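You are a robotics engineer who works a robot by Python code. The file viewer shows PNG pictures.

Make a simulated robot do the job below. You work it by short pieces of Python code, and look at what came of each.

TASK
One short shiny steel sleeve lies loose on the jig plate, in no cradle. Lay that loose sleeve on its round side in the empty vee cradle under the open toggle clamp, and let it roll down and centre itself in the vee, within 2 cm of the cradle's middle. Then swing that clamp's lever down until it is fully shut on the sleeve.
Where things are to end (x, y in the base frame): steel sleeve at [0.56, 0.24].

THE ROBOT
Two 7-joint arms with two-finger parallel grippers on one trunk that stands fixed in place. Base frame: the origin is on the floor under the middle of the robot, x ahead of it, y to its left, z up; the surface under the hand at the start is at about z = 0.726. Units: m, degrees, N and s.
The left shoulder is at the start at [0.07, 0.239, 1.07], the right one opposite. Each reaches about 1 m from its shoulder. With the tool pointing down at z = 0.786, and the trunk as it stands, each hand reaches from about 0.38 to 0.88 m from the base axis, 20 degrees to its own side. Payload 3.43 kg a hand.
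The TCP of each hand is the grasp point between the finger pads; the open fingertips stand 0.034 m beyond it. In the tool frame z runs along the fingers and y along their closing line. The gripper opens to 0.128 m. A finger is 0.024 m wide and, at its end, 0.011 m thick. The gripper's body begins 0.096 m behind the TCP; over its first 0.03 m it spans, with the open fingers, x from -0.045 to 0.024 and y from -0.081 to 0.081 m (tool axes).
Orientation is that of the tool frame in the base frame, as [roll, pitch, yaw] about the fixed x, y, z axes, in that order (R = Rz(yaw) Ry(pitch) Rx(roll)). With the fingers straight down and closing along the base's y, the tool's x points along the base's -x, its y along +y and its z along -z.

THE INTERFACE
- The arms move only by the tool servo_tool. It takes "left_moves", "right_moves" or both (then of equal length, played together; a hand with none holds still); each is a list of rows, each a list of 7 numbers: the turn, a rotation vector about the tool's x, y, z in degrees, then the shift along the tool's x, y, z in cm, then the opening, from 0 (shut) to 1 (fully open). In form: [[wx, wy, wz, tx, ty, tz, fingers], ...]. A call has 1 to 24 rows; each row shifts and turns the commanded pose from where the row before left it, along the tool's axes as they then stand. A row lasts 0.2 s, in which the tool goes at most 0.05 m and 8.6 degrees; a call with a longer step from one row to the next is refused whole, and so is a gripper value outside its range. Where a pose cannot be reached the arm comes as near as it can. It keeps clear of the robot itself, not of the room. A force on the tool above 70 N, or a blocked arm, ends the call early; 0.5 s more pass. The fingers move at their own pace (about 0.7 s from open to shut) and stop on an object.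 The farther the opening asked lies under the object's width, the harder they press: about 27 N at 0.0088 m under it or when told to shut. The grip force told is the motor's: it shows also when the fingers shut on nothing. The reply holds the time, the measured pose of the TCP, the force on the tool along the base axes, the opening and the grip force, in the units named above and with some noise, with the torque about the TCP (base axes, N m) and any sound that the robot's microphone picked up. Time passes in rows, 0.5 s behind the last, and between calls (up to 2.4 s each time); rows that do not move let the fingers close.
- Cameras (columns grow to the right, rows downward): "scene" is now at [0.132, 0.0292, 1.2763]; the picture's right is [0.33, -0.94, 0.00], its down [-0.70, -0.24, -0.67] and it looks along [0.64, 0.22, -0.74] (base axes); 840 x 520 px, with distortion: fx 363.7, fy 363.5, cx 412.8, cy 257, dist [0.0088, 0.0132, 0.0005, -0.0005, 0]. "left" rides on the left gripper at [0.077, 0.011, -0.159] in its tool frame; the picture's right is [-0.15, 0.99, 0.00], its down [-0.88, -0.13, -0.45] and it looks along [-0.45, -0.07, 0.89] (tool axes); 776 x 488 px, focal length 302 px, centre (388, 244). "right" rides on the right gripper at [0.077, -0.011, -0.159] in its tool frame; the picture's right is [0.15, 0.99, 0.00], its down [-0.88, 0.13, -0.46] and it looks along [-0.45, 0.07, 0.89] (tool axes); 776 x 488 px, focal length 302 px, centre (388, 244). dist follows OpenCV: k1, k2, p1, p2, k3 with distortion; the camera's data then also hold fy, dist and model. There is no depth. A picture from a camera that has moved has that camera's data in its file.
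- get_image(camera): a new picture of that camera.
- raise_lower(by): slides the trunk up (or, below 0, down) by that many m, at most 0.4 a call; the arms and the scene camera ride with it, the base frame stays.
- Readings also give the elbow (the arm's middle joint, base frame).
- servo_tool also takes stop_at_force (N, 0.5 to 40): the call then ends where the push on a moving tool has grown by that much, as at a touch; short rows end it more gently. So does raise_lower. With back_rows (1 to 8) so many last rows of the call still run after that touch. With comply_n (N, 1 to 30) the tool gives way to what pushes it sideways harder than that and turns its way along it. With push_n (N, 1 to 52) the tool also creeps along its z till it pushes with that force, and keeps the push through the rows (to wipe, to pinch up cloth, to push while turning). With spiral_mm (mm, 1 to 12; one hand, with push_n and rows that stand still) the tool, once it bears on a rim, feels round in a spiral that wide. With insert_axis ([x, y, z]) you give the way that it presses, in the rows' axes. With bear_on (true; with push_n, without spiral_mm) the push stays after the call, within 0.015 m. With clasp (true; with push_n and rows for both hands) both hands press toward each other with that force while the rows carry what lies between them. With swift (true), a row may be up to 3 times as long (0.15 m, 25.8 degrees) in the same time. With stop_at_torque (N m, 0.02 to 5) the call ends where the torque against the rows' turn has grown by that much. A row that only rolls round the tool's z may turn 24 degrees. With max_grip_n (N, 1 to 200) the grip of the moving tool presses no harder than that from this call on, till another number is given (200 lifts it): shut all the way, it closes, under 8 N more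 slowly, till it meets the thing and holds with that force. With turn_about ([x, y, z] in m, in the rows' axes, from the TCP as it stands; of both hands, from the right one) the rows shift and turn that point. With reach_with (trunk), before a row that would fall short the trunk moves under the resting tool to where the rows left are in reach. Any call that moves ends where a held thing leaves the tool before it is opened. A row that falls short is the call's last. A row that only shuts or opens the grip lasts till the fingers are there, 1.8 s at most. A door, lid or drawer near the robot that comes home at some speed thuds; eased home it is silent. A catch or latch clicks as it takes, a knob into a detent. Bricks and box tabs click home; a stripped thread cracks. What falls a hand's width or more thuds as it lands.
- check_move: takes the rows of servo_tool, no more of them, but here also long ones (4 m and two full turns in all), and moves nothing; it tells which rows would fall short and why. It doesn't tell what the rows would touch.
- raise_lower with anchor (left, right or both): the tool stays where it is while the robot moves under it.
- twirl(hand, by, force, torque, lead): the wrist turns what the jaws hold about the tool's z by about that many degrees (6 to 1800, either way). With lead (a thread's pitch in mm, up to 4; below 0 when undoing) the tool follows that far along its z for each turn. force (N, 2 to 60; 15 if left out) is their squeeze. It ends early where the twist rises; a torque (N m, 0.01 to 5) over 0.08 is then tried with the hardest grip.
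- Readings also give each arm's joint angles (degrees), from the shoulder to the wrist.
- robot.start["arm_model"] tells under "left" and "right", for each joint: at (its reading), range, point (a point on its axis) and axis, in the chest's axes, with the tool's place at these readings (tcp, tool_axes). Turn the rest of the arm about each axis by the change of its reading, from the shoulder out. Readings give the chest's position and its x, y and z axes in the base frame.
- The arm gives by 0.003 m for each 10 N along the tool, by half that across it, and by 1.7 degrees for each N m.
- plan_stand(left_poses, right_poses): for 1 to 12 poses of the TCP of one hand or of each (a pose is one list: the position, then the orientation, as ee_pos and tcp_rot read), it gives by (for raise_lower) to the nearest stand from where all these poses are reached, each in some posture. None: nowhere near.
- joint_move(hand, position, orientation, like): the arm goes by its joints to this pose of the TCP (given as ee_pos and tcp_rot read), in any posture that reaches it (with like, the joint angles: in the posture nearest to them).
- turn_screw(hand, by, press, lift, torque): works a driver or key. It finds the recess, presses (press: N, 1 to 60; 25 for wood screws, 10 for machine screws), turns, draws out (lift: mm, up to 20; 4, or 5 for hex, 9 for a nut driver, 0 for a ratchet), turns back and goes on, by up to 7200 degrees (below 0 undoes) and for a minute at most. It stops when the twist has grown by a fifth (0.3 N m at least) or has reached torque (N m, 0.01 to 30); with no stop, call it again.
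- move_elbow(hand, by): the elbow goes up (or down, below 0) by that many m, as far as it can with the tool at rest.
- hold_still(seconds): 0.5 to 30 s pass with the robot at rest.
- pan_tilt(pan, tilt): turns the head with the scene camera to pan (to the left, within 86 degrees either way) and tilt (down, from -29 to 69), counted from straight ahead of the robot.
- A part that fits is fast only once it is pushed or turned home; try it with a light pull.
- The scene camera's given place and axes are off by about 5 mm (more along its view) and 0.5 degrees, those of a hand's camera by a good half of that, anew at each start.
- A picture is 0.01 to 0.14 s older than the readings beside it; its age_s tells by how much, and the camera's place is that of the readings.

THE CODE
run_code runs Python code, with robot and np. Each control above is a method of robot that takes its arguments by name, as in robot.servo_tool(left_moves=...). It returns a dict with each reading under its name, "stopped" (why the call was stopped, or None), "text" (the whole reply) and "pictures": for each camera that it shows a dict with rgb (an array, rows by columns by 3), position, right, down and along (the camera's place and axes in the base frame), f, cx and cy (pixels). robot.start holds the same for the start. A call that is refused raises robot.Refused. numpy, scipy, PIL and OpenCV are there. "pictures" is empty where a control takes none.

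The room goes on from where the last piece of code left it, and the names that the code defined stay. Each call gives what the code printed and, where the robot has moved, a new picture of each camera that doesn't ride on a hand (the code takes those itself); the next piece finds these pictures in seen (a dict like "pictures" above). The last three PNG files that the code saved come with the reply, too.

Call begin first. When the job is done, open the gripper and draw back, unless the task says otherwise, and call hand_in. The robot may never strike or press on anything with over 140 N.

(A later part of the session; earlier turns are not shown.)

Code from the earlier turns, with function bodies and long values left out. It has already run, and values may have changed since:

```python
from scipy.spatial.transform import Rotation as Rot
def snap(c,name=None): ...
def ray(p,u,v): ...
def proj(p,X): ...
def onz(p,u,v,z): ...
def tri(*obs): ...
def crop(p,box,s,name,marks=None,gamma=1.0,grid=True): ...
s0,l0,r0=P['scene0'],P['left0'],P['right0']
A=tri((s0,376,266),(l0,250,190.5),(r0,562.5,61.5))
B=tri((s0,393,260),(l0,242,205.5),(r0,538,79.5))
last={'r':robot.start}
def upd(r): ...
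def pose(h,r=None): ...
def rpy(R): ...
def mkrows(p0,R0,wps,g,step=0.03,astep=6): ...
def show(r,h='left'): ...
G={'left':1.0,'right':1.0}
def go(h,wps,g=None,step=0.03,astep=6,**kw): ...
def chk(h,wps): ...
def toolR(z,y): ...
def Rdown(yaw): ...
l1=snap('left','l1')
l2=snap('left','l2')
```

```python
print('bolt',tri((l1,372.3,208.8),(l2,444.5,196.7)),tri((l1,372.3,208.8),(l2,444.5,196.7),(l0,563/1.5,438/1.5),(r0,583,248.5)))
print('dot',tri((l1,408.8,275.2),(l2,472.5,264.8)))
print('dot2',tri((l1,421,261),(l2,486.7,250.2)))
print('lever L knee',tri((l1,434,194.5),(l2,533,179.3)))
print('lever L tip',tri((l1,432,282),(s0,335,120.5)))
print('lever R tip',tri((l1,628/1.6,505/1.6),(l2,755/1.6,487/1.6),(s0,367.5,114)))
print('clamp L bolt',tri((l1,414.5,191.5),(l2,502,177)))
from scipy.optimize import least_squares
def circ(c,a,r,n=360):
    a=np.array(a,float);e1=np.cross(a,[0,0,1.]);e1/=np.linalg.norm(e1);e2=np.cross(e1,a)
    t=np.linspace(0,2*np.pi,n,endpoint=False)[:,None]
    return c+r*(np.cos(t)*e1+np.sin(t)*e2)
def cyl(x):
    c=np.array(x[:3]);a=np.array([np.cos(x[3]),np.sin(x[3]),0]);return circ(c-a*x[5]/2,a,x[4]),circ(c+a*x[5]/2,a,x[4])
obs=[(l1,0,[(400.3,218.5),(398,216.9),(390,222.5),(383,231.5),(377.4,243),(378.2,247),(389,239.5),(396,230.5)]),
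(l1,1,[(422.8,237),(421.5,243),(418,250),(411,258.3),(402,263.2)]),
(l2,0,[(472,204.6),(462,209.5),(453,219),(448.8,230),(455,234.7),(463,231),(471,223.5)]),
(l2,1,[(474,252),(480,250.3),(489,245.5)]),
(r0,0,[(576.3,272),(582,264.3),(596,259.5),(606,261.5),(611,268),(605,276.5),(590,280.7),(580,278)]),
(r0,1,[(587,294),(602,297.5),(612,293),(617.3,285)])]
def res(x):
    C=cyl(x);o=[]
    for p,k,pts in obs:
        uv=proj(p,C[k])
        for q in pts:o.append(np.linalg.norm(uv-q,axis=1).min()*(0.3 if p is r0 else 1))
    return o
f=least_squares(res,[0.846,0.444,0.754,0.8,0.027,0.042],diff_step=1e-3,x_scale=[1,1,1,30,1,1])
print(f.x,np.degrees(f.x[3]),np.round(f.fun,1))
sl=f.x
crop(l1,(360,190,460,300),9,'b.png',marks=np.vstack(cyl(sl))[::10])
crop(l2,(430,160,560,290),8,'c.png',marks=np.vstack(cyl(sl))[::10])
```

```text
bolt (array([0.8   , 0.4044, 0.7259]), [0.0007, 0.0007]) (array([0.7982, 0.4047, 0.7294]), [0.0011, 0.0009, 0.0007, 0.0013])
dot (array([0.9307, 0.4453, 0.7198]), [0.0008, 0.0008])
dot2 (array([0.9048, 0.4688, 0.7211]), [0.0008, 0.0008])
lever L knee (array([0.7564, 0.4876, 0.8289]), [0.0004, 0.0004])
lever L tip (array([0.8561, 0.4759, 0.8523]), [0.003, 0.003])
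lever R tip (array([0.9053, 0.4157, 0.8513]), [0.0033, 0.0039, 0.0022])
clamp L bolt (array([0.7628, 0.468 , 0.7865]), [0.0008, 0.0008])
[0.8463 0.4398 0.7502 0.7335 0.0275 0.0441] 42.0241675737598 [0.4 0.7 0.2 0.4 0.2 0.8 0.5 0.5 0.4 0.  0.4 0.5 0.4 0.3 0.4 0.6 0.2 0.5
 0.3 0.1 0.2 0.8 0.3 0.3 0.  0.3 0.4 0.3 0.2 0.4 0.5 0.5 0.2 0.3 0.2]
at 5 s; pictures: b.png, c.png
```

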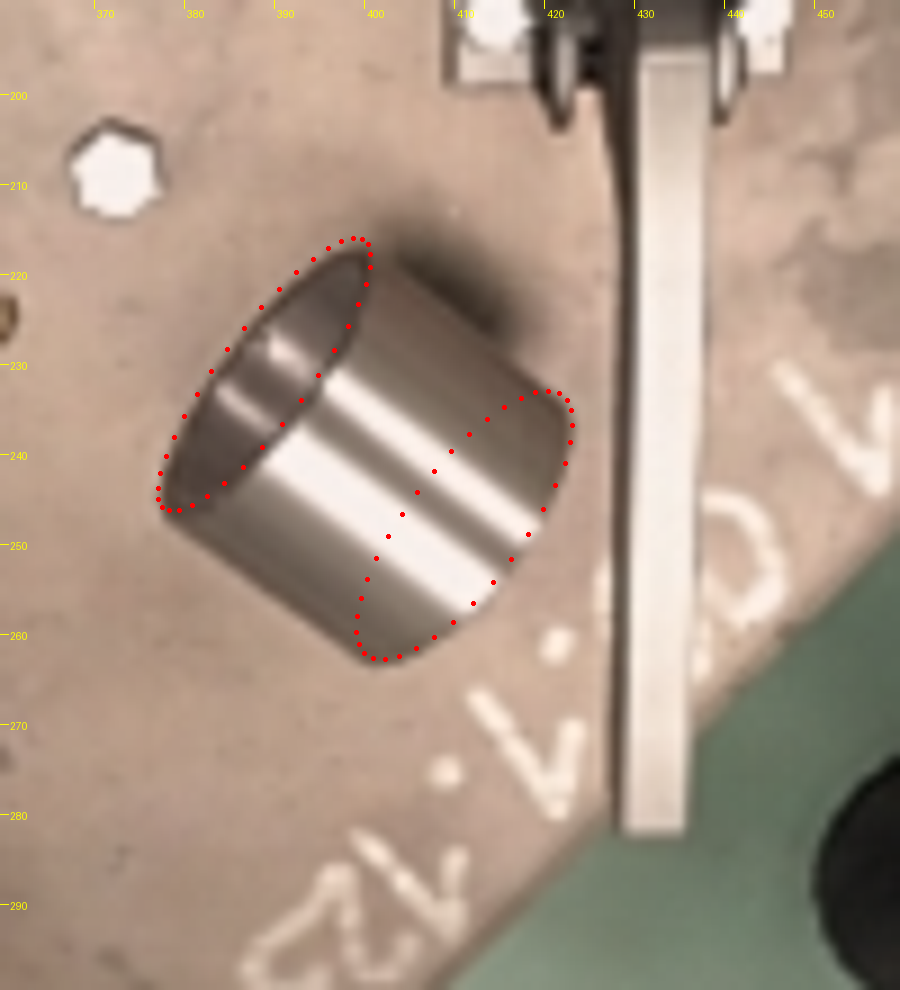

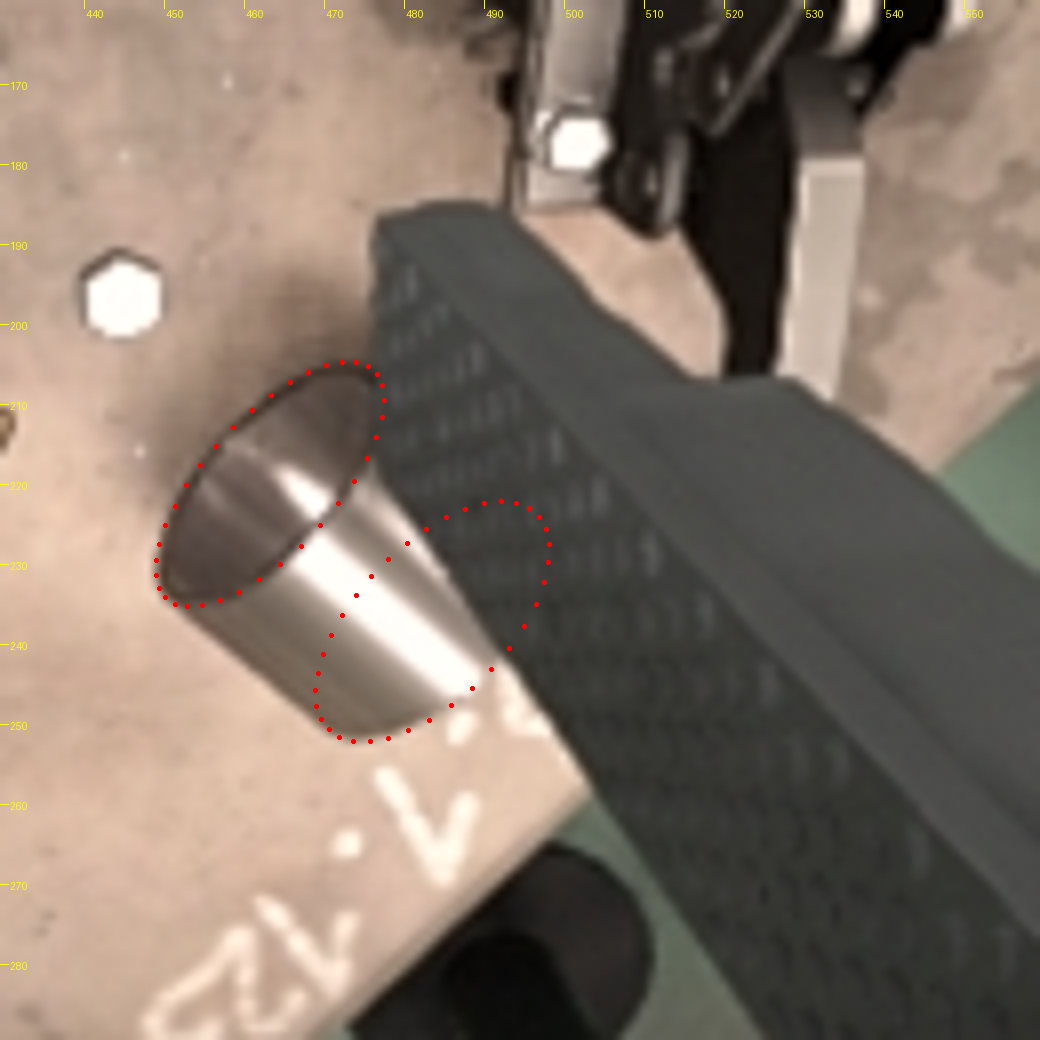

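```python
go('left',[([0.76,0.40,1.0],Rdown(0))])
l3=snap('left','l3')
crop(l3,(270,100,520,320),5,'a.png',gamma=0.8)
crop(l1,(270,120,520,340),5,'b.png',gamma=0.8)
r=upd(robot.pan_tilt(pan=25,tilt=20))
s1=snap('scene','s1')
crop(s1,(200,60,620,400),3,'c.png',gamma=0.9)
```

```text
t 6.3 stop None pos [0.7532, 0.3927, 1.0017] rot [-179.8, 0.3, 180.0] F [0.0, -0.5, 0.2] M [0.03, -0.02, 0.02] gap 0.1283 gf 0.0 q [-65.8, 146.0, 65.2, 53.6, 112.1, -92.9, 15.9] elbow [0.4146, 0.4559, 1.2102]
   | left hand out of reach, approached as far as the arm can: row 3 (row 3: joint 1, 2 at its end (1 is at the shoulder); short by 0.01 m and 0.0 degrees)
   | left joints allow a turn about the tool's z of: [180.0, -150.0]
at 8 s; pictures: scene, a.png, b.png, c.png
```

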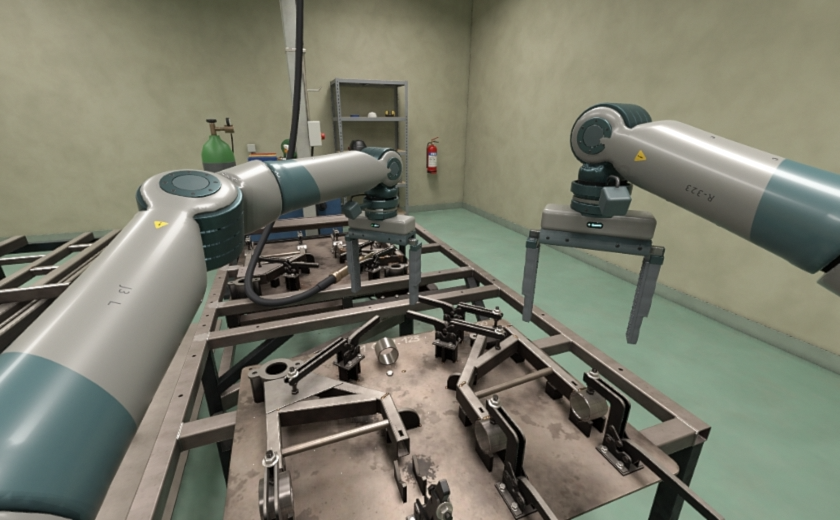

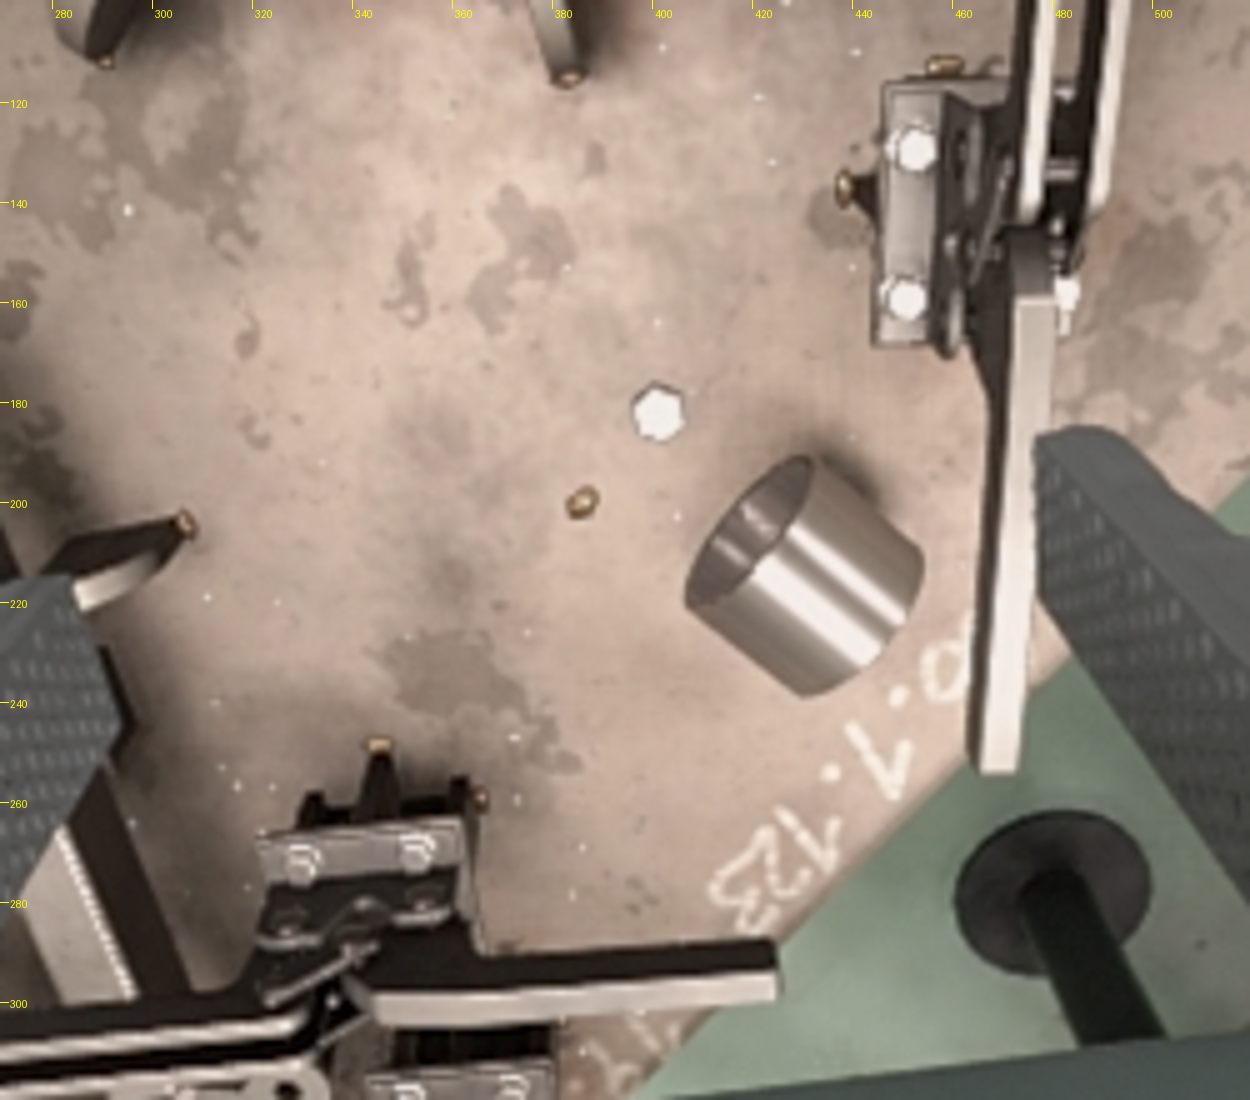

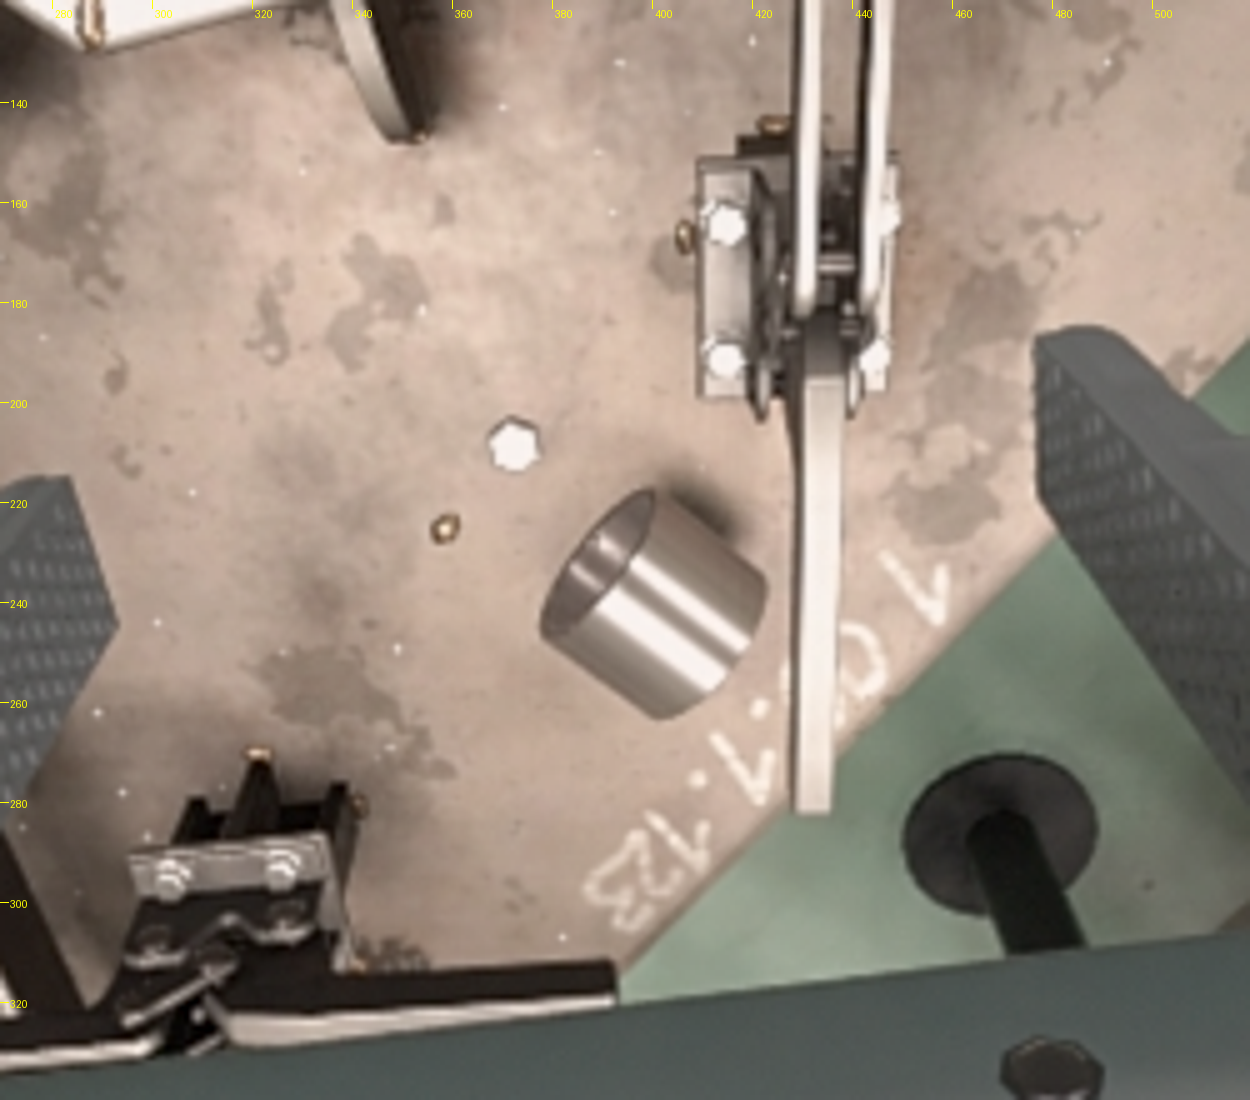

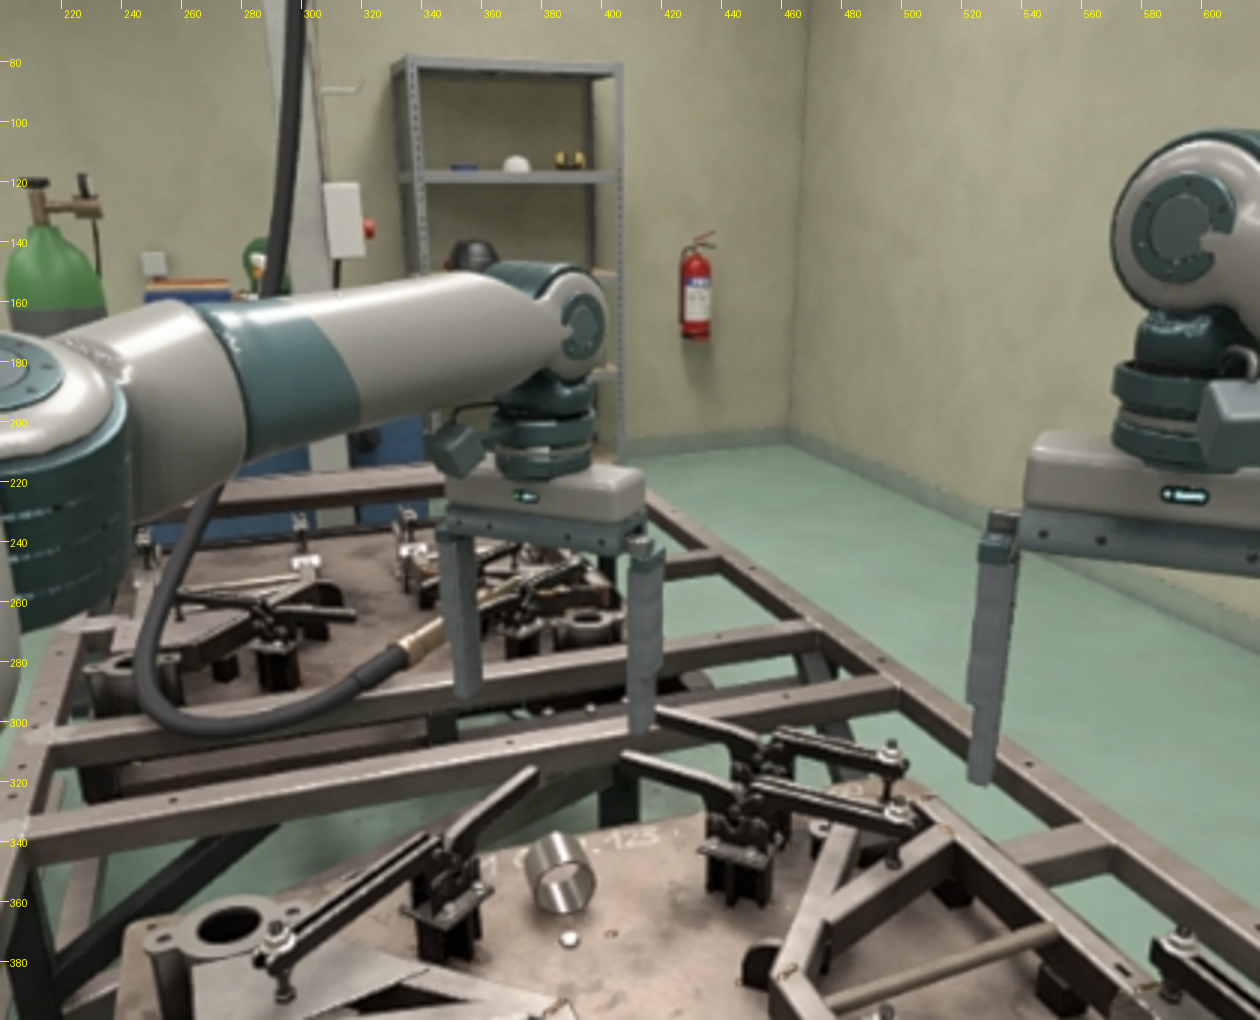

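```python
Ltip=tri((l1,432,282),(l3,468.7,254),(s1,376.5,316.5));print(Ltip)
Lk=tri((l1,434,194.5),(l2,533,179.3),(l3,476.5,158.7));print(Lk)
Rtip=tri((l1,392.7,318.5),(l3,424.7,293.7),(l2,755/1.6,491/1.6));print(Rtip, tri((l3,424.7,296.5),(s1,407.5,311)))
Rk=tri((l1,316,325.5),(l3,345.5,301));print(Rk)
print('R base corners',tri((l1,295,290.5),(l3,321,267)),tri((l1,335,286),(l3,362.5,262.5)))
print('L base corners',tri((l1,408.7,199),(l3,443.7,169)),tri((l1,408.7,151),(l3,446,116)))
print('L bar end',tri((l1,430.3,181),(l3,475.3,142)))
print('weld corner',tri((l1,289,129),(l2,616/1.6,180/1.6)))
crop(l3,(390,170,470,250),9,'b.png',marks=np.vstack(cyl(sl))[::10])
am=robot.start['arm_model']
def fk(h,q,chest=None):
    m=am[h];chest=np.array(last['r']['chest position']) if chest is None else chest
    Rc=np.eye(3);t=np.zeros(3);pts=[]
    for i in range(7):
        p=np.array(m['point'][i]);a=np.array(m['axis'][i]);a=a/np.linalg.norm(a)
        pts.append(Rc@p+t)
        Ri=Rot.from_rotvec(a*np.radians(q[i]-m['at'][i])).as_matrix()
        t=t+Rc@(p-Ri@p);Rc=Rc@Ri
    C=np.array(last['r']['chest axes']).T
    return C@(Rc@np.array(m['tcp'])+t)+chest,Rot.from_matrix(C@Rc@np.array(m['tool_axes']).T),np.array(pts)@C.T+chest
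print(fk('left',last['r']['left_joint angles'])[0],rpy(fk('left',last['r']['left_joint angles'])[1]),pose('left')[0])
```

```text
(array([0.8586, 0.4749, 0.8491]), [0.0022, 0.004, 0.0058])
(array([0.7559, 0.4873, 0.8297]), [0.0006, 0.0001, 0.0005])
(array([0.9241, 0.4161, 0.8326]), [0.0012, 0.001, 0.0004]) (array([0.9116, 0.4156, 0.8513]), [0.002, 0.002])
(array([0.9167, 0.31  , 0.838 ]), [0.0009, 0.0009])
R base corners (array([0.8924, 0.2712, 0.7817]), [0.0009, 0.0009]) (array([0.8954, 0.3323, 0.7785]), [0.0008, 0.0008])
L base corners (array([0.7761, 0.4596, 0.7747]), [0.0004, 0.0004]) (array([0.7144, 0.4665, 0.7744]), [0.0008, 0.0008])
L bar end (array([0.7357, 0.4829, 0.8439]), [0.0007, 0.0007])
weld corner (array([0.6672, 0.3347, 0.7944]), [0.0002, 0.0002])
[0.7471 0.3914 1.0057] [179.98353553157315, 0.4095887607943278, -179.9874046797264] [0.7532 0.3929 1.0014]
at 8 s; pictures: b.png
```

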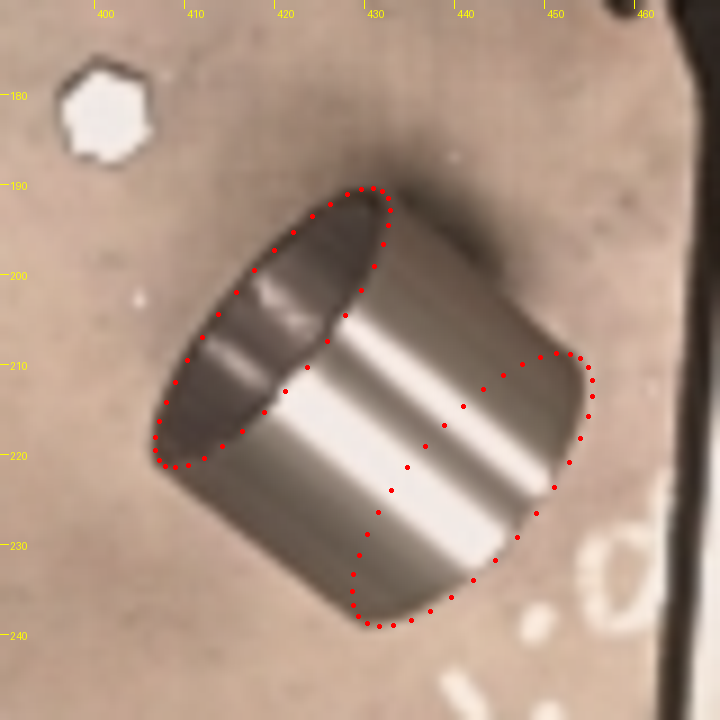

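```python
def seg(a,b,n=25): return np.linspace(a,b,n)
def boxpts(lo,hi,n=6):
    g=np.meshgrid(*[np.linspace(l,h,n) for l,h in zip(lo,hi)]);return np.stack([x.ravel() for x in g],1)
OB={'leverL':np.vstack([seg([0.756,0.483,z],[0.875,0.470,z+dz]) for z,dz in[(0.83,0.02),(0.815,0.0),(0.83,0)]]),
'barL':np.vstack([seg([0.74,0.480,z],[0.60,0.495,z]) for z in(0.845,0.825)]),
'baseL':np.vstack([boxpts([0.714,0.46,0.726],[0.776,0.51,0.787]),boxpts([0.714,0.472,0.78],[0.78,0.50,0.81])]),
'leverR':np.vstack([seg([0.912,0.2,z],[0.912,0.418,z]) for z in(0.85,0.82)]),
'baseR':boxpts([0.89,0.27,0.726],[0.93,0.335,0.79]),
'weld':np.vstack([seg([0.667,0.335,0.798],[0.64,0.48,0.798]),seg([0.667,0.335,0.798],[0.58,0.255,0.798]),seg([0.66,0.39,0.78],[0.70,0.39,0.76]),seg([0.74,0.2,0.8],[0.9,0.2,0.8])])}
def gboxes(gap):
    B={}
    for s in(1,-1):
        B['tip%d'%s]=([-0.012,min(s*gap/2,s*(gap/2+.012)),-0.02],[0.012,max(s*gap/2,s*(gap/2+.012)),0.034])
        B['fin%d'%s]=([-0.014,min(s*gap/2,s*(gap/2+.02)),-0.096],[0.014,max(s*gap/2,s*(gap/2+.02)),-0.02])
    B['body']=([-0.045,-0.081,-0.16],[0.024,0.081,-0.096])
    B['cam']=([0.024,-0.015,-0.195],[0.105,0.037,-0.14])
    return B
def clear(p,R,gap,OB=OB):
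    out=[]
    for on,pts in OB.items():
        L=R.inv().apply(pts-p)
        for bn,(lo,hi) in gboxes(gap).items():
            d=np.linalg.norm(np.maximum(np.maximum(np.array(lo)-L,L-np.array(hi)),0),axis=1).min()
            out.append((round(float(d),4),on,bn))
    return sorted(out)[:2]
Z=np.array([0,0,1.]);a=np.array([np.cos(sl[3]),np.sin(sl[3]),0]);n=np.cross(a,Z)
C=np.array([sl[0],sl[1],0.752])
def graspR(tilt,roll,top):
    t=np.radians(tilt);z=a*np.sin(t)-Z*np.cos(t);y=n if top else -n
    return Rot.from_rotvec(a*np.radians(roll))*toolR(z,y)
for top in(1,0):
  for tilt in(25,35,45):
    for roll in(0,8,15):
        R=graspR(tilt,roll,top);p=C-0.02*R.apply([0,0,1])
        print(top,tilt,roll,clear(p,R,0.078),'ztool',R.apply([0,0,1]))
def ik(h,p,R,q0,chest=None,w=0.0003):
    rg=np.array(am[h]['range'])
    def f(q):
        pp,RR,_=fk(h,q,chest);return np.r_[(pp-p)*10,(RR*R.inv()).as_rotvec(),w*(q-q0)*0.1]
    s=least_squares(f,np.clip(q0,rg[:,0]+3,rg[:,1]-3),bounds=(rg[:,0]+2,rg[:,1]-2));return s.x,np.linalg.norm(s.fun[:6])
```

```text
1 25 0 [(0.0043, 'leverL', 'fin-1'), (0.007, 'baseL', 'fin-1')] ztool [ 0.3139  0.2829 -0.9063]
1 25 8 [(0.0065, 'leverL', 'fin-1'), (0.0125, 'baseL', 'fin-1')] ztool [ 0.2295  0.3766 -0.8975]
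1 25 15 [(0.0085, 'leverL', 'fin-1'), (0.0149, 'leverR', 'body')] ztool [ 0.1569  0.4572 -0.8754]
1 35 0 [(0.0031, 'baseL', 'fin-1'), (0.0124, 'leverL', 'fin-1')] ztool [ 0.4261  0.384  -0.8192]
1 35 8 [(0.0079, 'baseL', 'fin-1'), (0.0132, 'leverL', 'fin-1')] ztool [ 0.3498  0.4687 -0.8112]
1 35 15 [(0.013, 'baseL', 'fin-1'), (0.0138, 'leverL', 'fin-1')] ztool [ 0.2842  0.5415 -0.7912]
1 45 0 [(0.0031, 'baseL', 'fin-1'), (0.0116, 'baseL', 'tip-1')] ztool [ 0.5253  0.4734 -0.7071]
1 45 8 [(0.0072, 'baseL', 'fin-1'), (0.0147, 'baseL', 'tip-1')] ztool [ 0.4594  0.5465 -0.7002]
1 45 15 [(0.0101, 'baseL', 'fin-1'), (0.0183, 'baseL', 'tip-1')] ztool [ 0.4028  0.6093 -0.683 ]
0 25 0 [(0.0043, 'leverL', 'fin1'), (0.007, 'baseL', 'fin1')] ztool [ 0.3139  0.2829 -0.9063]
0 25 8 [(0.0065, 'leverL', 'fin1'), (0.0125, 'baseL', 'fin1')] ztool [ 0.2295  0.3766 -0.8975]
0 25 15 [(0.0015, 'leverR', 'body'), (0.0085, 'leverL', 'fin1')] ztool [ 0.1569  0.4572 -0.8754]
0 35 0 [(0.0031, 'baseL', 'fin1'), (0.0124, 'leverL', 'fin1')] ztool [ 0.4261  0.384  -0.8192]
0 35 8 [(0.0079, 'baseL', 'fin1'), (0.0132, 'leverL', 'fin1')] ztool [ 0.3498  0.4687 -0.8112]
0 35 15 [(0.013, 'baseL', 'fin1'), (0.0138, 'leverL', 'fin1')] ztool [ 0.2842  0.5415 -0.7912]
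0 45 0 [(0.0031, 'baseL', 'fin1'), (0.0082, 'weld', 'cam')] ztool [ 0.5253  0.4734 -0.7071]
0 45 8 [(0.0072, 'baseL', 'fin1'), (0.0147, 'baseL', 'tip1')] ztool [ 0.4594  0.5465 -0.7002]
0 45 15 [(0.0101, 'baseL', 'fin1'), (0.0183, 'baseL', 'tip1')] ztool [ 0.4028  0.6093 -0.683 ]
at 8 s; pictures: none, as the robot has not moved
```

```python
rng=np.random.default_rng(0)
rg=np.array(am['left']['range'])
for top in(1,0):
    R=graspR(32,7,top);p=C-0.024*R.apply([0,0,1])
    print('top',top,p,rpy(R),clear(p,R,0.072))
    pre=p-0.17*R.apply([0,0,1])
    sols=[]
    for k in range(40):
        q0=rng.uniform(rg[:,0],rg[:,1]);q,e=ik('left',p,R,q0)
        if e<0.003:
            m=np.minimum(q-rg[:,0],rg[:,1]-q).min();sols.append((m,q,fk('left',q)[2][3]))
    for m,q,el in sorted(sols,key=lambda s:-s[0])[:12]: print(round(m),np.round(q),el)
```

```text
top 1 [0.8386 0.4295 0.7722] [-171.76168353939323, -31.733520777370742, 37.669360583713356] [(0.0109, 'baseL', 'fin-1'), (0.0131, 'leverL', 'fin-1')]
41 [  86.   32.  -99.   57. -120.   74.   73.] [0.4494 0.4382 1.0371]
33 [  92.   30. -114.   57. -111.   68.   76.] [0.4549 0.4302 1.0686]
32 [  75.   31.  -74.   57.   43.  -83. -114.] [0.4417 0.4355 0.9814]
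26 [  95.   29. -121.   57. -105.   64.   78.] [0.4581 0.4231 1.0844]
25 [  65.   26.  -47.   57.   23.  -90. -125.] [0.4369 0.4084 0.9244]
23 [  61.   22.  -33.   57.   11.  -92. -132.] [0.4364 0.3819 0.8974]
23 [  60.   21.  -30.   57.    9.  -92. -133.] [0.4365 0.3761 0.893 ]
18 [ 60.  -5.  28.  57. 135.  82.  16.] [0.4547 0.2196 0.8801]
14 [ 63.  -9.  39.  57. 126.  77.  12.] [0.4603 0.1943 0.8965]
8 [ 101.   25. -139.   57.  -92.   56.   79.] [0.4663 0.3981 1.119 ]
6 [ 89. -17. 108.  57.  70.  43.   7.] [0.4893 0.1462 1.0549]
2 [ 102.   -7.  145.   57. -162.  -29. -149.] [0.4935 0.2028 1.1342]
top 0 [0.8386 0.4295 0.7722] [171.7616835393932, 31.733520777370753, -142.33063941628666] [(0.0109, 'baseL', 'fin1'), (0.0131, 'leverL', 'fin1')]
41 [  86.   32.  -99.   57. -120.   74. -107.] [0.4493 0.4383 1.0369]
34 [ 77.  32. -79.  57.  47. -81.  68.] [0.443  0.4378 0.9929]
31 [  93.   30. -116.   57.   71.  -67.   77.] [0.456  0.4279 1.0743]
30 [ 72.  31. -67.  57.  38. -85.  64.] [0.44  0.431 0.966]
26 [ 57.   4.   9.  57. -27. -89.  25.] [0.4456 0.2727 0.8646]
25 [  95.   29. -122.   57. -105.   64. -102.] [0.4584 0.4223 1.0861]
25 [ 57.   7.   2.  57. -21. -90.  29.] [0.4431 0.292  0.8641]
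23 [ 60.  21. -31.  57.   9. -92.  47.] [0.4364 0.378  0.8944]
23 [ 57.  13. -11.  57.  -8. -92.  36.] [0.4391 0.3302 0.8703]
23 [ 58.  14. -14.  57.  -6. -92.  38.] [0.4384 0.3385 0.8731]
22 [ 59.  19. -25.  57.   4. -93.  44.] [0.4369 0.3647 0.8854]
22 [ 58.  -1.  19.  57. -36. -86.  20.] [0.45   0.2447 0.87  ]
at 8 s; pictures: none, as the robot has not moved
```

```python
go('left',[([0.50,0.50,1.12],Rdown(0))])
r=upd(robot.pan_tilt(pan=65,tilt=25))
s2=snap('scene','s2')
```

```text
t 10.1 stop None pos [0.4991, 0.4994, 1.1205] rot [-179.9, 0.0, 180.0] F [0.4, 0.0, 0.1] M [-0.04, 0.01, -0.04] gap 0.1283 gf 0.1 q [-27.0, 117.8, 48.6, 93.9, 116.6, -105.1, 25.1] elbow [0.1888, 0.6074, 1.256]
   | left joints allow a turn about the tool's z of: [200.0, -170.0]
at 12 s; pictures: scene
```

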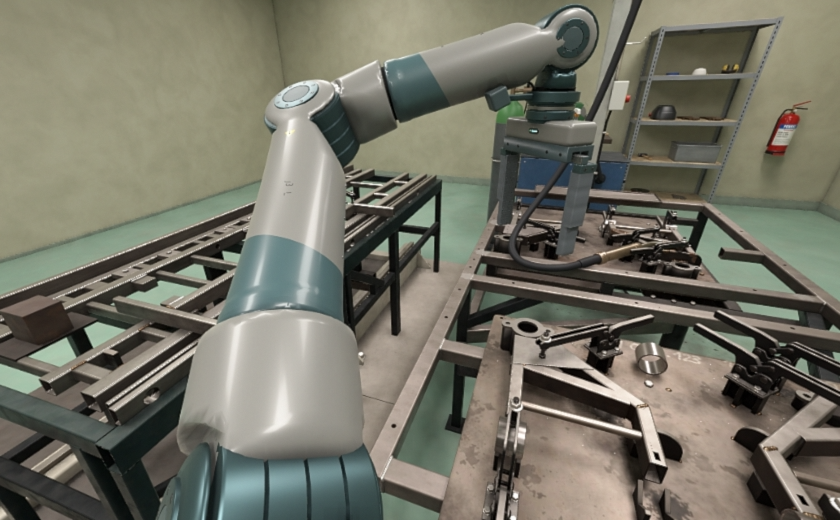

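```python
qn=np.array(last['r']['left_joint angles'])
for top,q7 in((1,-107),(0,73)):
  R=graspR(32,7,top)
  for pt in([0.66,0.40,1.08],[0.62,0.50,1.10]):
    q,e=ik('left',np.array(pt),R,np.array([86,32,-85,70,55,-80,q7]))
    print(top,pt,np.round(q),round(e,4))
    for s in np.linspace(0,1,7):
        p_,R_,pts=fk('left',qn+(q-qn)*s);print('   ',np.round(p_,2),np.round(pts[3],2),np.round(R_.apply([0,0,1]),2))
```

```text
1 [0.66, 0.4, 1.08] [ 109.   47.  -84.   97.   71. -113.  -99.] 0.0
    [0.49 0.5  1.12] [0.19 0.61 1.26] [ 0.  0. -1.]
    [0.43 0.61 1.09] [0.11 0.65 1.2 ] [ 0.05 -0.02 -1.  ]
    [0.42 0.65 1.01] [0.09 0.67 1.11] [ 0.06 -0.09 -0.99]
    [0.46 0.62 0.94] [0.14 0.66 1.04] [ 0.05 -0.13 -0.99]
    [0.54 0.55 0.92] [0.22 0.64 1.02] [ 0.06 -0.07 -1.  ]
    [0.61 0.46 0.97] [0.31 0.59 1.07] [ 0.15  0.13 -0.98]
    [0.66 0.4  1.08] [0.37 0.53 1.17] [ 0.32  0.43 -0.84]
1 [0.62, 0.5, 1.1] [ 110.   59.  -82.   99.   70. -113. -110.] 0.0
    [0.49 0.5  1.12] [0.19 0.61 1.26] [ 0.  0. -1.]
    [0.44 0.61 1.1 ] [0.11 0.64 1.21] [ 0.06  0.02 -1.  ]
    [0.41 0.66 1.04] [0.08 0.66 1.14] [ 0.09 -0.01 -1.  ]
    [0.44 0.65 0.98] [0.11 0.67 1.07] [ 0.1  -0.04 -0.99]
    [0.5  0.61 0.96] [0.18 0.66 1.05] [ 0.12  0.01 -0.99]
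    [0.57 0.55 1.  ] [0.25 0.63 1.08] [ 0.19  0.17 -0.97]
    [0.62 0.5  1.1 ] [0.3  0.59 1.16] [ 0.32  0.43 -0.84]
0 [0.66, 0.4, 1.08] [ 109.   47.  -84.   97.   71. -113.   81.] 0.0
    [0.49 0.5  1.12] [0.19 0.61 1.26] [ 0.  0. -1.]
    [0.43 0.61 1.09] [0.11 0.65 1.2 ] [ 0.05 -0.02 -1.  ]
    [0.42 0.65 1.01] [0.09 0.67 1.11] [ 0.06 -0.09 -0.99]
    [0.46 0.62 0.94] [0.14 0.66 1.04] [ 0.05 -0.13 -0.99]
    [0.54 0.55 0.92] [0.22 0.64 1.02] [ 0.06 -0.07 -1.  ]
    [0.61 0.46 0.97] [0.31 0.59 1.07] [ 0.15  0.13 -0.98]
    [0.66 0.4  1.08] [0.37 0.53 1.17] [ 0.32  0.43 -0.84]
0 [0.62, 0.5, 1.1] [ 110.   59.  -82.   99.   70. -113.   70.] 0.0
    [0.49 0.5  1.12] [0.19 0.61 1.26] [ 0.  0. -1.]
    [0.44 0.61 1.1 ] [0.11 0.64 1.21] [ 0.06  0.02 -1.  ]
    [0.41 0.66 1.04] [0.08 0.66 1.14] [ 0.09 -0.01 -1.  ]
    [0.44 0.65 0.98] [0.11 0.67 1.07] [ 0.1  -0.04 -0.99]
    [0.5  0.61 0.96] [0.18 0.66 1.05] [ 0.12  0.01 -0.99]
    [0.57 0.55 1.  ] [0.25 0.63 1.08] [ 0.19  0.18 -0.97]
    [0.62 0.5  1.1 ] [0.3  0.59 1.16] [ 0.32  0.43 -0.84]
at 12 s; pictures: none, as the robot has not moved
```

```python
r=upd(robot.raise_lower(by=0.2));show(r)
qn=np.array(last['r']['left_joint angles'])
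qt=np.array([95,42,-85,85,68,-95,-100.])
for s in(0.35,0.7,1.0):
    q=qn+(qt-qn)*s;p_,R_,pts=fk('left',q);print(np.round(q),p_,pts[3])
    try:
        r=upd(robot.joint_move(hand='left',position=[float(x) for x in p_],orientation=rpy(R_),like=[float(x) for x in q]));show(r)
    except robot.Refused as e:
        print('refused',e);break
r=upd(robot.pan_tilt(pan=25,tilt=42))
```

```text
t 14.6 stop None pos [0.498, 0.4996, 1.3197] rot [-180.0, -0.1, 180.0] F [-0.2, 0.3, 0.5] M [0.02, 0.01, 0.02] gap 0.1283 gf 0.0 q [-26.6, 117.9, 48.2, 93.9, 116.8, -105.1, 25.1] elbow [0.1866, 0.6048, 1.4581]
[  16.   91.    2.   91.  100. -102.  -19.] [0.4438 0.6634 1.1561] [0.0993 0.6686 1.2866]
t 17.6 stop None pos [0.4452, 0.664, 1.1568] rot [-174.4, 8.1, 158.8] F [0.1, -0.2, -0.7] M [0.02, 0.01, -0.02] gap 0.1283 gf 0.1 q [19.5, 94.8, -6.9, 91.5, 103.0, -96.6, -19.3] elbow [0.0882, 0.6638, 1.3149]
[ 59.  65. -45.  88.  83. -98. -62.] [0.6005 0.5254 1.035 ] [0.2573 0.6183 1.188 ]
t 20.2 stop None pos [0.6009, 0.5258, 1.035] rot [176.8, 9.0, 100.0] F [-0.5, 0.1, 0.0] M [0.0, 0.0, -0.01] gap 0.1283 gf 0.1 q [57.4, 64.7, -42.9, 88.5, 82.3, -99.1, -62.1] elbow [0.2541, 0.62, 1.187]
[  95.   42.  -85.   85.   68.  -95. -100.] [0.7502 0.3615 1.1446] [0.4096 0.502  1.3063]
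t 22.7 stop None pos [0.7506, 0.3618, 1.1435] rot [-179.8, -25.0, 39.5] F [-1.0, 0.1, 0.6] M [-0.06, 0.0, -0.01] gap 0.1283 gf 0.0 q [93.7, 42.3, -82.3, 86.3, 66.8, -96.8, -99.9] elbow [0.4084, 0.5046, 1.3005]
at 24 s; pictures: scene
```

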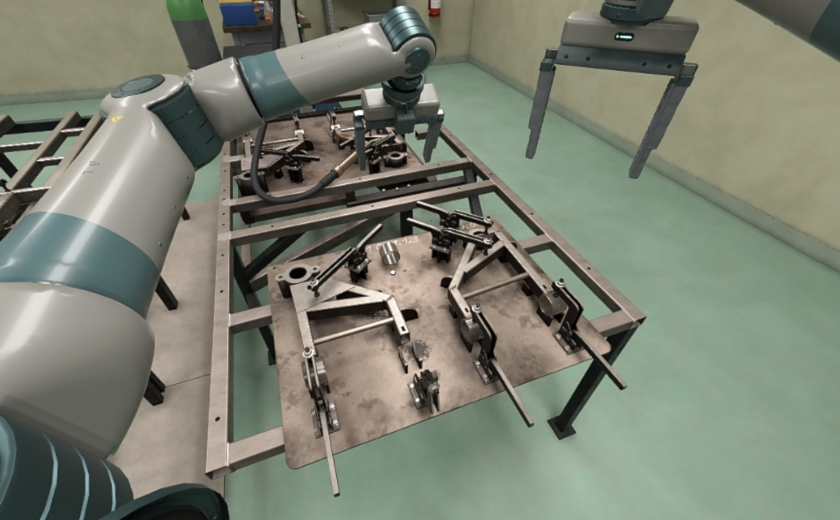

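```python
pr,Rr=pose('right')
go('right',[(pr+[-0.03,-0.14,0],Rr)])
r=upd(robot.raise_lower(by=-0.11));show(r)
Rg=graspR(32,7,1);zg=Rg.apply([0,0,1]);pg=C-0.024*zg
for d in(0.2,0.15,0.12,0.09,0.06,0.03,0): print(d,clear(pg-d*zg,Rg,0.072))
chk('left',[(pg-0.15*zg,Rg),(pg,Rg)])
go('left',[(pg-0.15*zg,Rg)],g=0.072/0.128)
l4=snap('left','l4')
crop(l4,(188,60,588,360),3,'a.png',marks=np.vstack(cyl(sl))[::15])
```

```text
t 26.6 stop None pos [0.6367, -0.1195, 1.2647] rot [-179.8, -0.1, -180.0] F [-0.1, -0.3, -0.5] M [0.01, 0.04, -0.01] gap 0.1283 gf 0.0 q [111.7, 25.0, -89.5, 83.7, -71.4, 101.6, -119.3] elbow [0.4453, -0.3904, 1.4247]
   | right joints allow a turn about the tool's z of: [310.0, -50.0]
t 28.7 stop None pos [0.7492, 0.36, 1.0343] rot [-179.8, -24.9, 39.6] F [-0.2, -0.5, 0.9] M [0.0, 0.0, -0.02] gap 0.1283 gf 0.1 q [93.8, 42.2, -82.6, 86.1, 67.0, -96.5, -99.8] elbow [0.4064, 0.5036, 1.1927]
0.2 [(0.1073, 'leverR', 'tip1'), (0.114, 'barL', 'tip-1')]
0.15 [(0.0741, 'leverR', 'tip1'), (0.0755, 'leverL', 'tip-1')]
0.12 [(0.0498, 'leverL', 'tip-1'), (0.0599, 'baseL', 'tip-1')]
0.09 [(0.0315, 'leverL', 'tip-1'), (0.0357, 'baseL', 'tip-1')]
0.06 [(0.0197, 'leverL', 'tip-1'), (0.0201, 'baseL', 'tip-1')]
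0.03 [(0.019, 'baseL', 'tip-1'), (0.0197, 'leverL', 'tip-1')]
0 [(0.0109, 'baseL', 'fin-1'), (0.0131, 'leverL', 'fin-1')]
every row is in reach
t 30.4 stop None pos [0.7926, 0.3649, 0.8993] rot [-172.0, -31.6, 38.0] F [-1.1, 0.5, 0.5] M [-0.02, 0.01, 0.02] gap 0.0715 gf 0.1 q [83.9, 35.2, -89.2, 76.2, 53.2, -88.7, -97.1] elbow [0.434, 0.4599, 1.1264]
   | left joints allow a turn about the tool's z of: [80.0, -340.0]
at 30 s; pictures: scene, a.png
```

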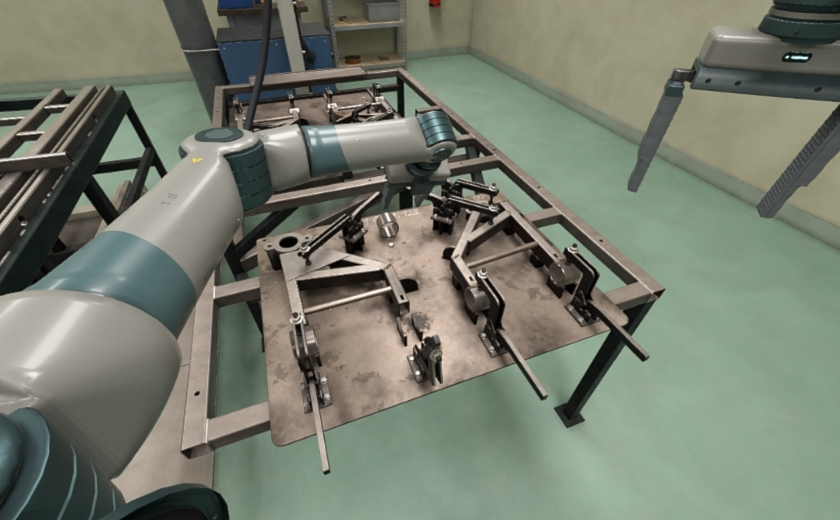

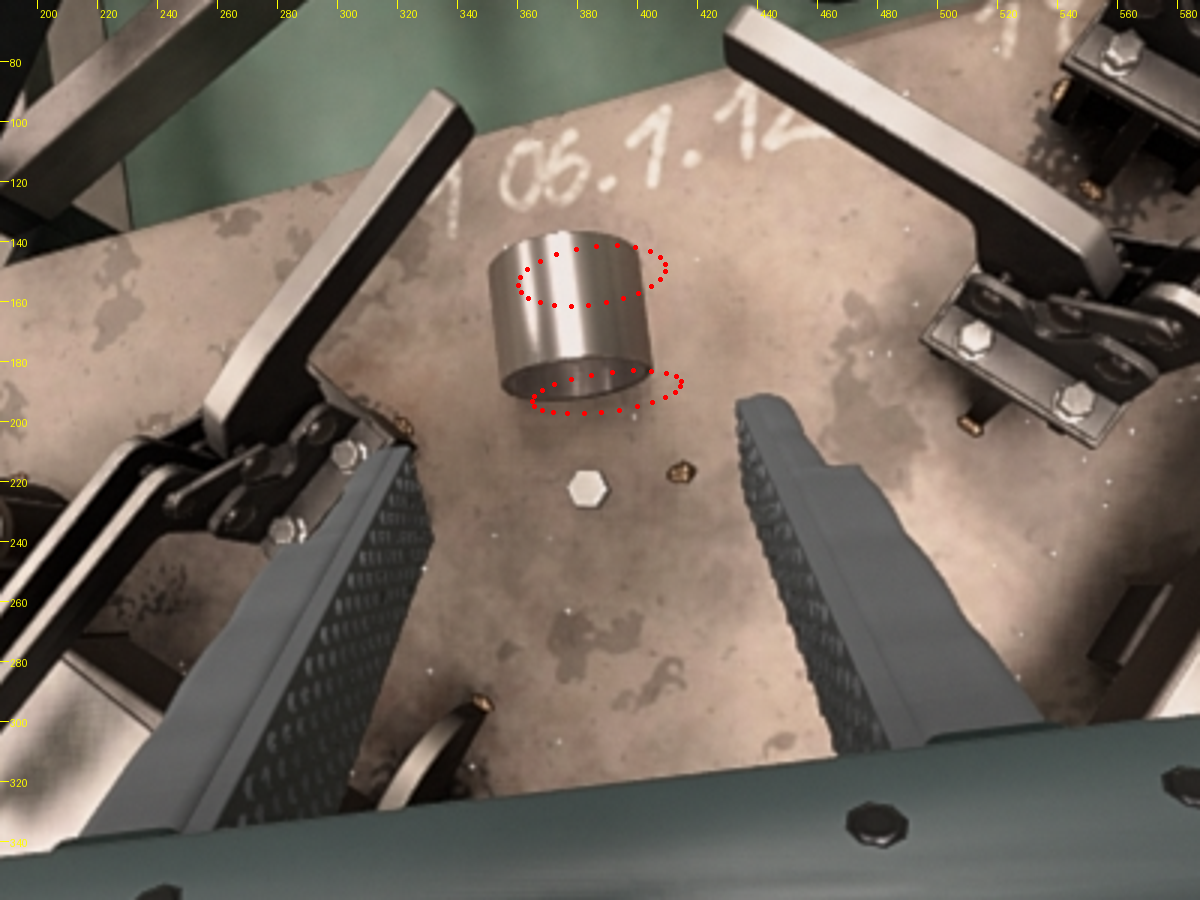

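```python
crop(l4,(300,90,460,250),7,'a.png',gamma=0.9)
# nominal mount from a picture and its pose
r=robot.get_image(camera='left');print(r.keys())
p_,R_=pose('left')
pc=r['pictures']['left']
Mn=np.stack([R_.inv().apply(pc[k]) for k in('right','down','along')],1);tn=R_.inv().apply(pc['position']-p_)
print(Mn.T,tn)
for pic,gap in((l4,0.0715),):
    T=np.array([[x,y*gap/2,0.034] for y in(-1,1) for x in(0.012,-0.012)])
    print(proj(pic,p_+R_.apply(T)))
crop(l1,(270,175,500,255),6,'b.png',gamma=0.8)
```

```text
dict_keys(['stopped', 'text', 'taken', 'pictures'])
[[-0.1457  0.9893  0.0005]
 [-0.8801 -0.1294 -0.4569]
 [-0.4521 -0.067   0.8895]] [ 0.0777  0.0112 -0.159 ]
[[333.6811 208.0736]
 [341.325  239.5302]
 [439.4415 193.208 ]
 [441.8101 226.1456]]
at 30 s; pictures: a.png, b.png
```

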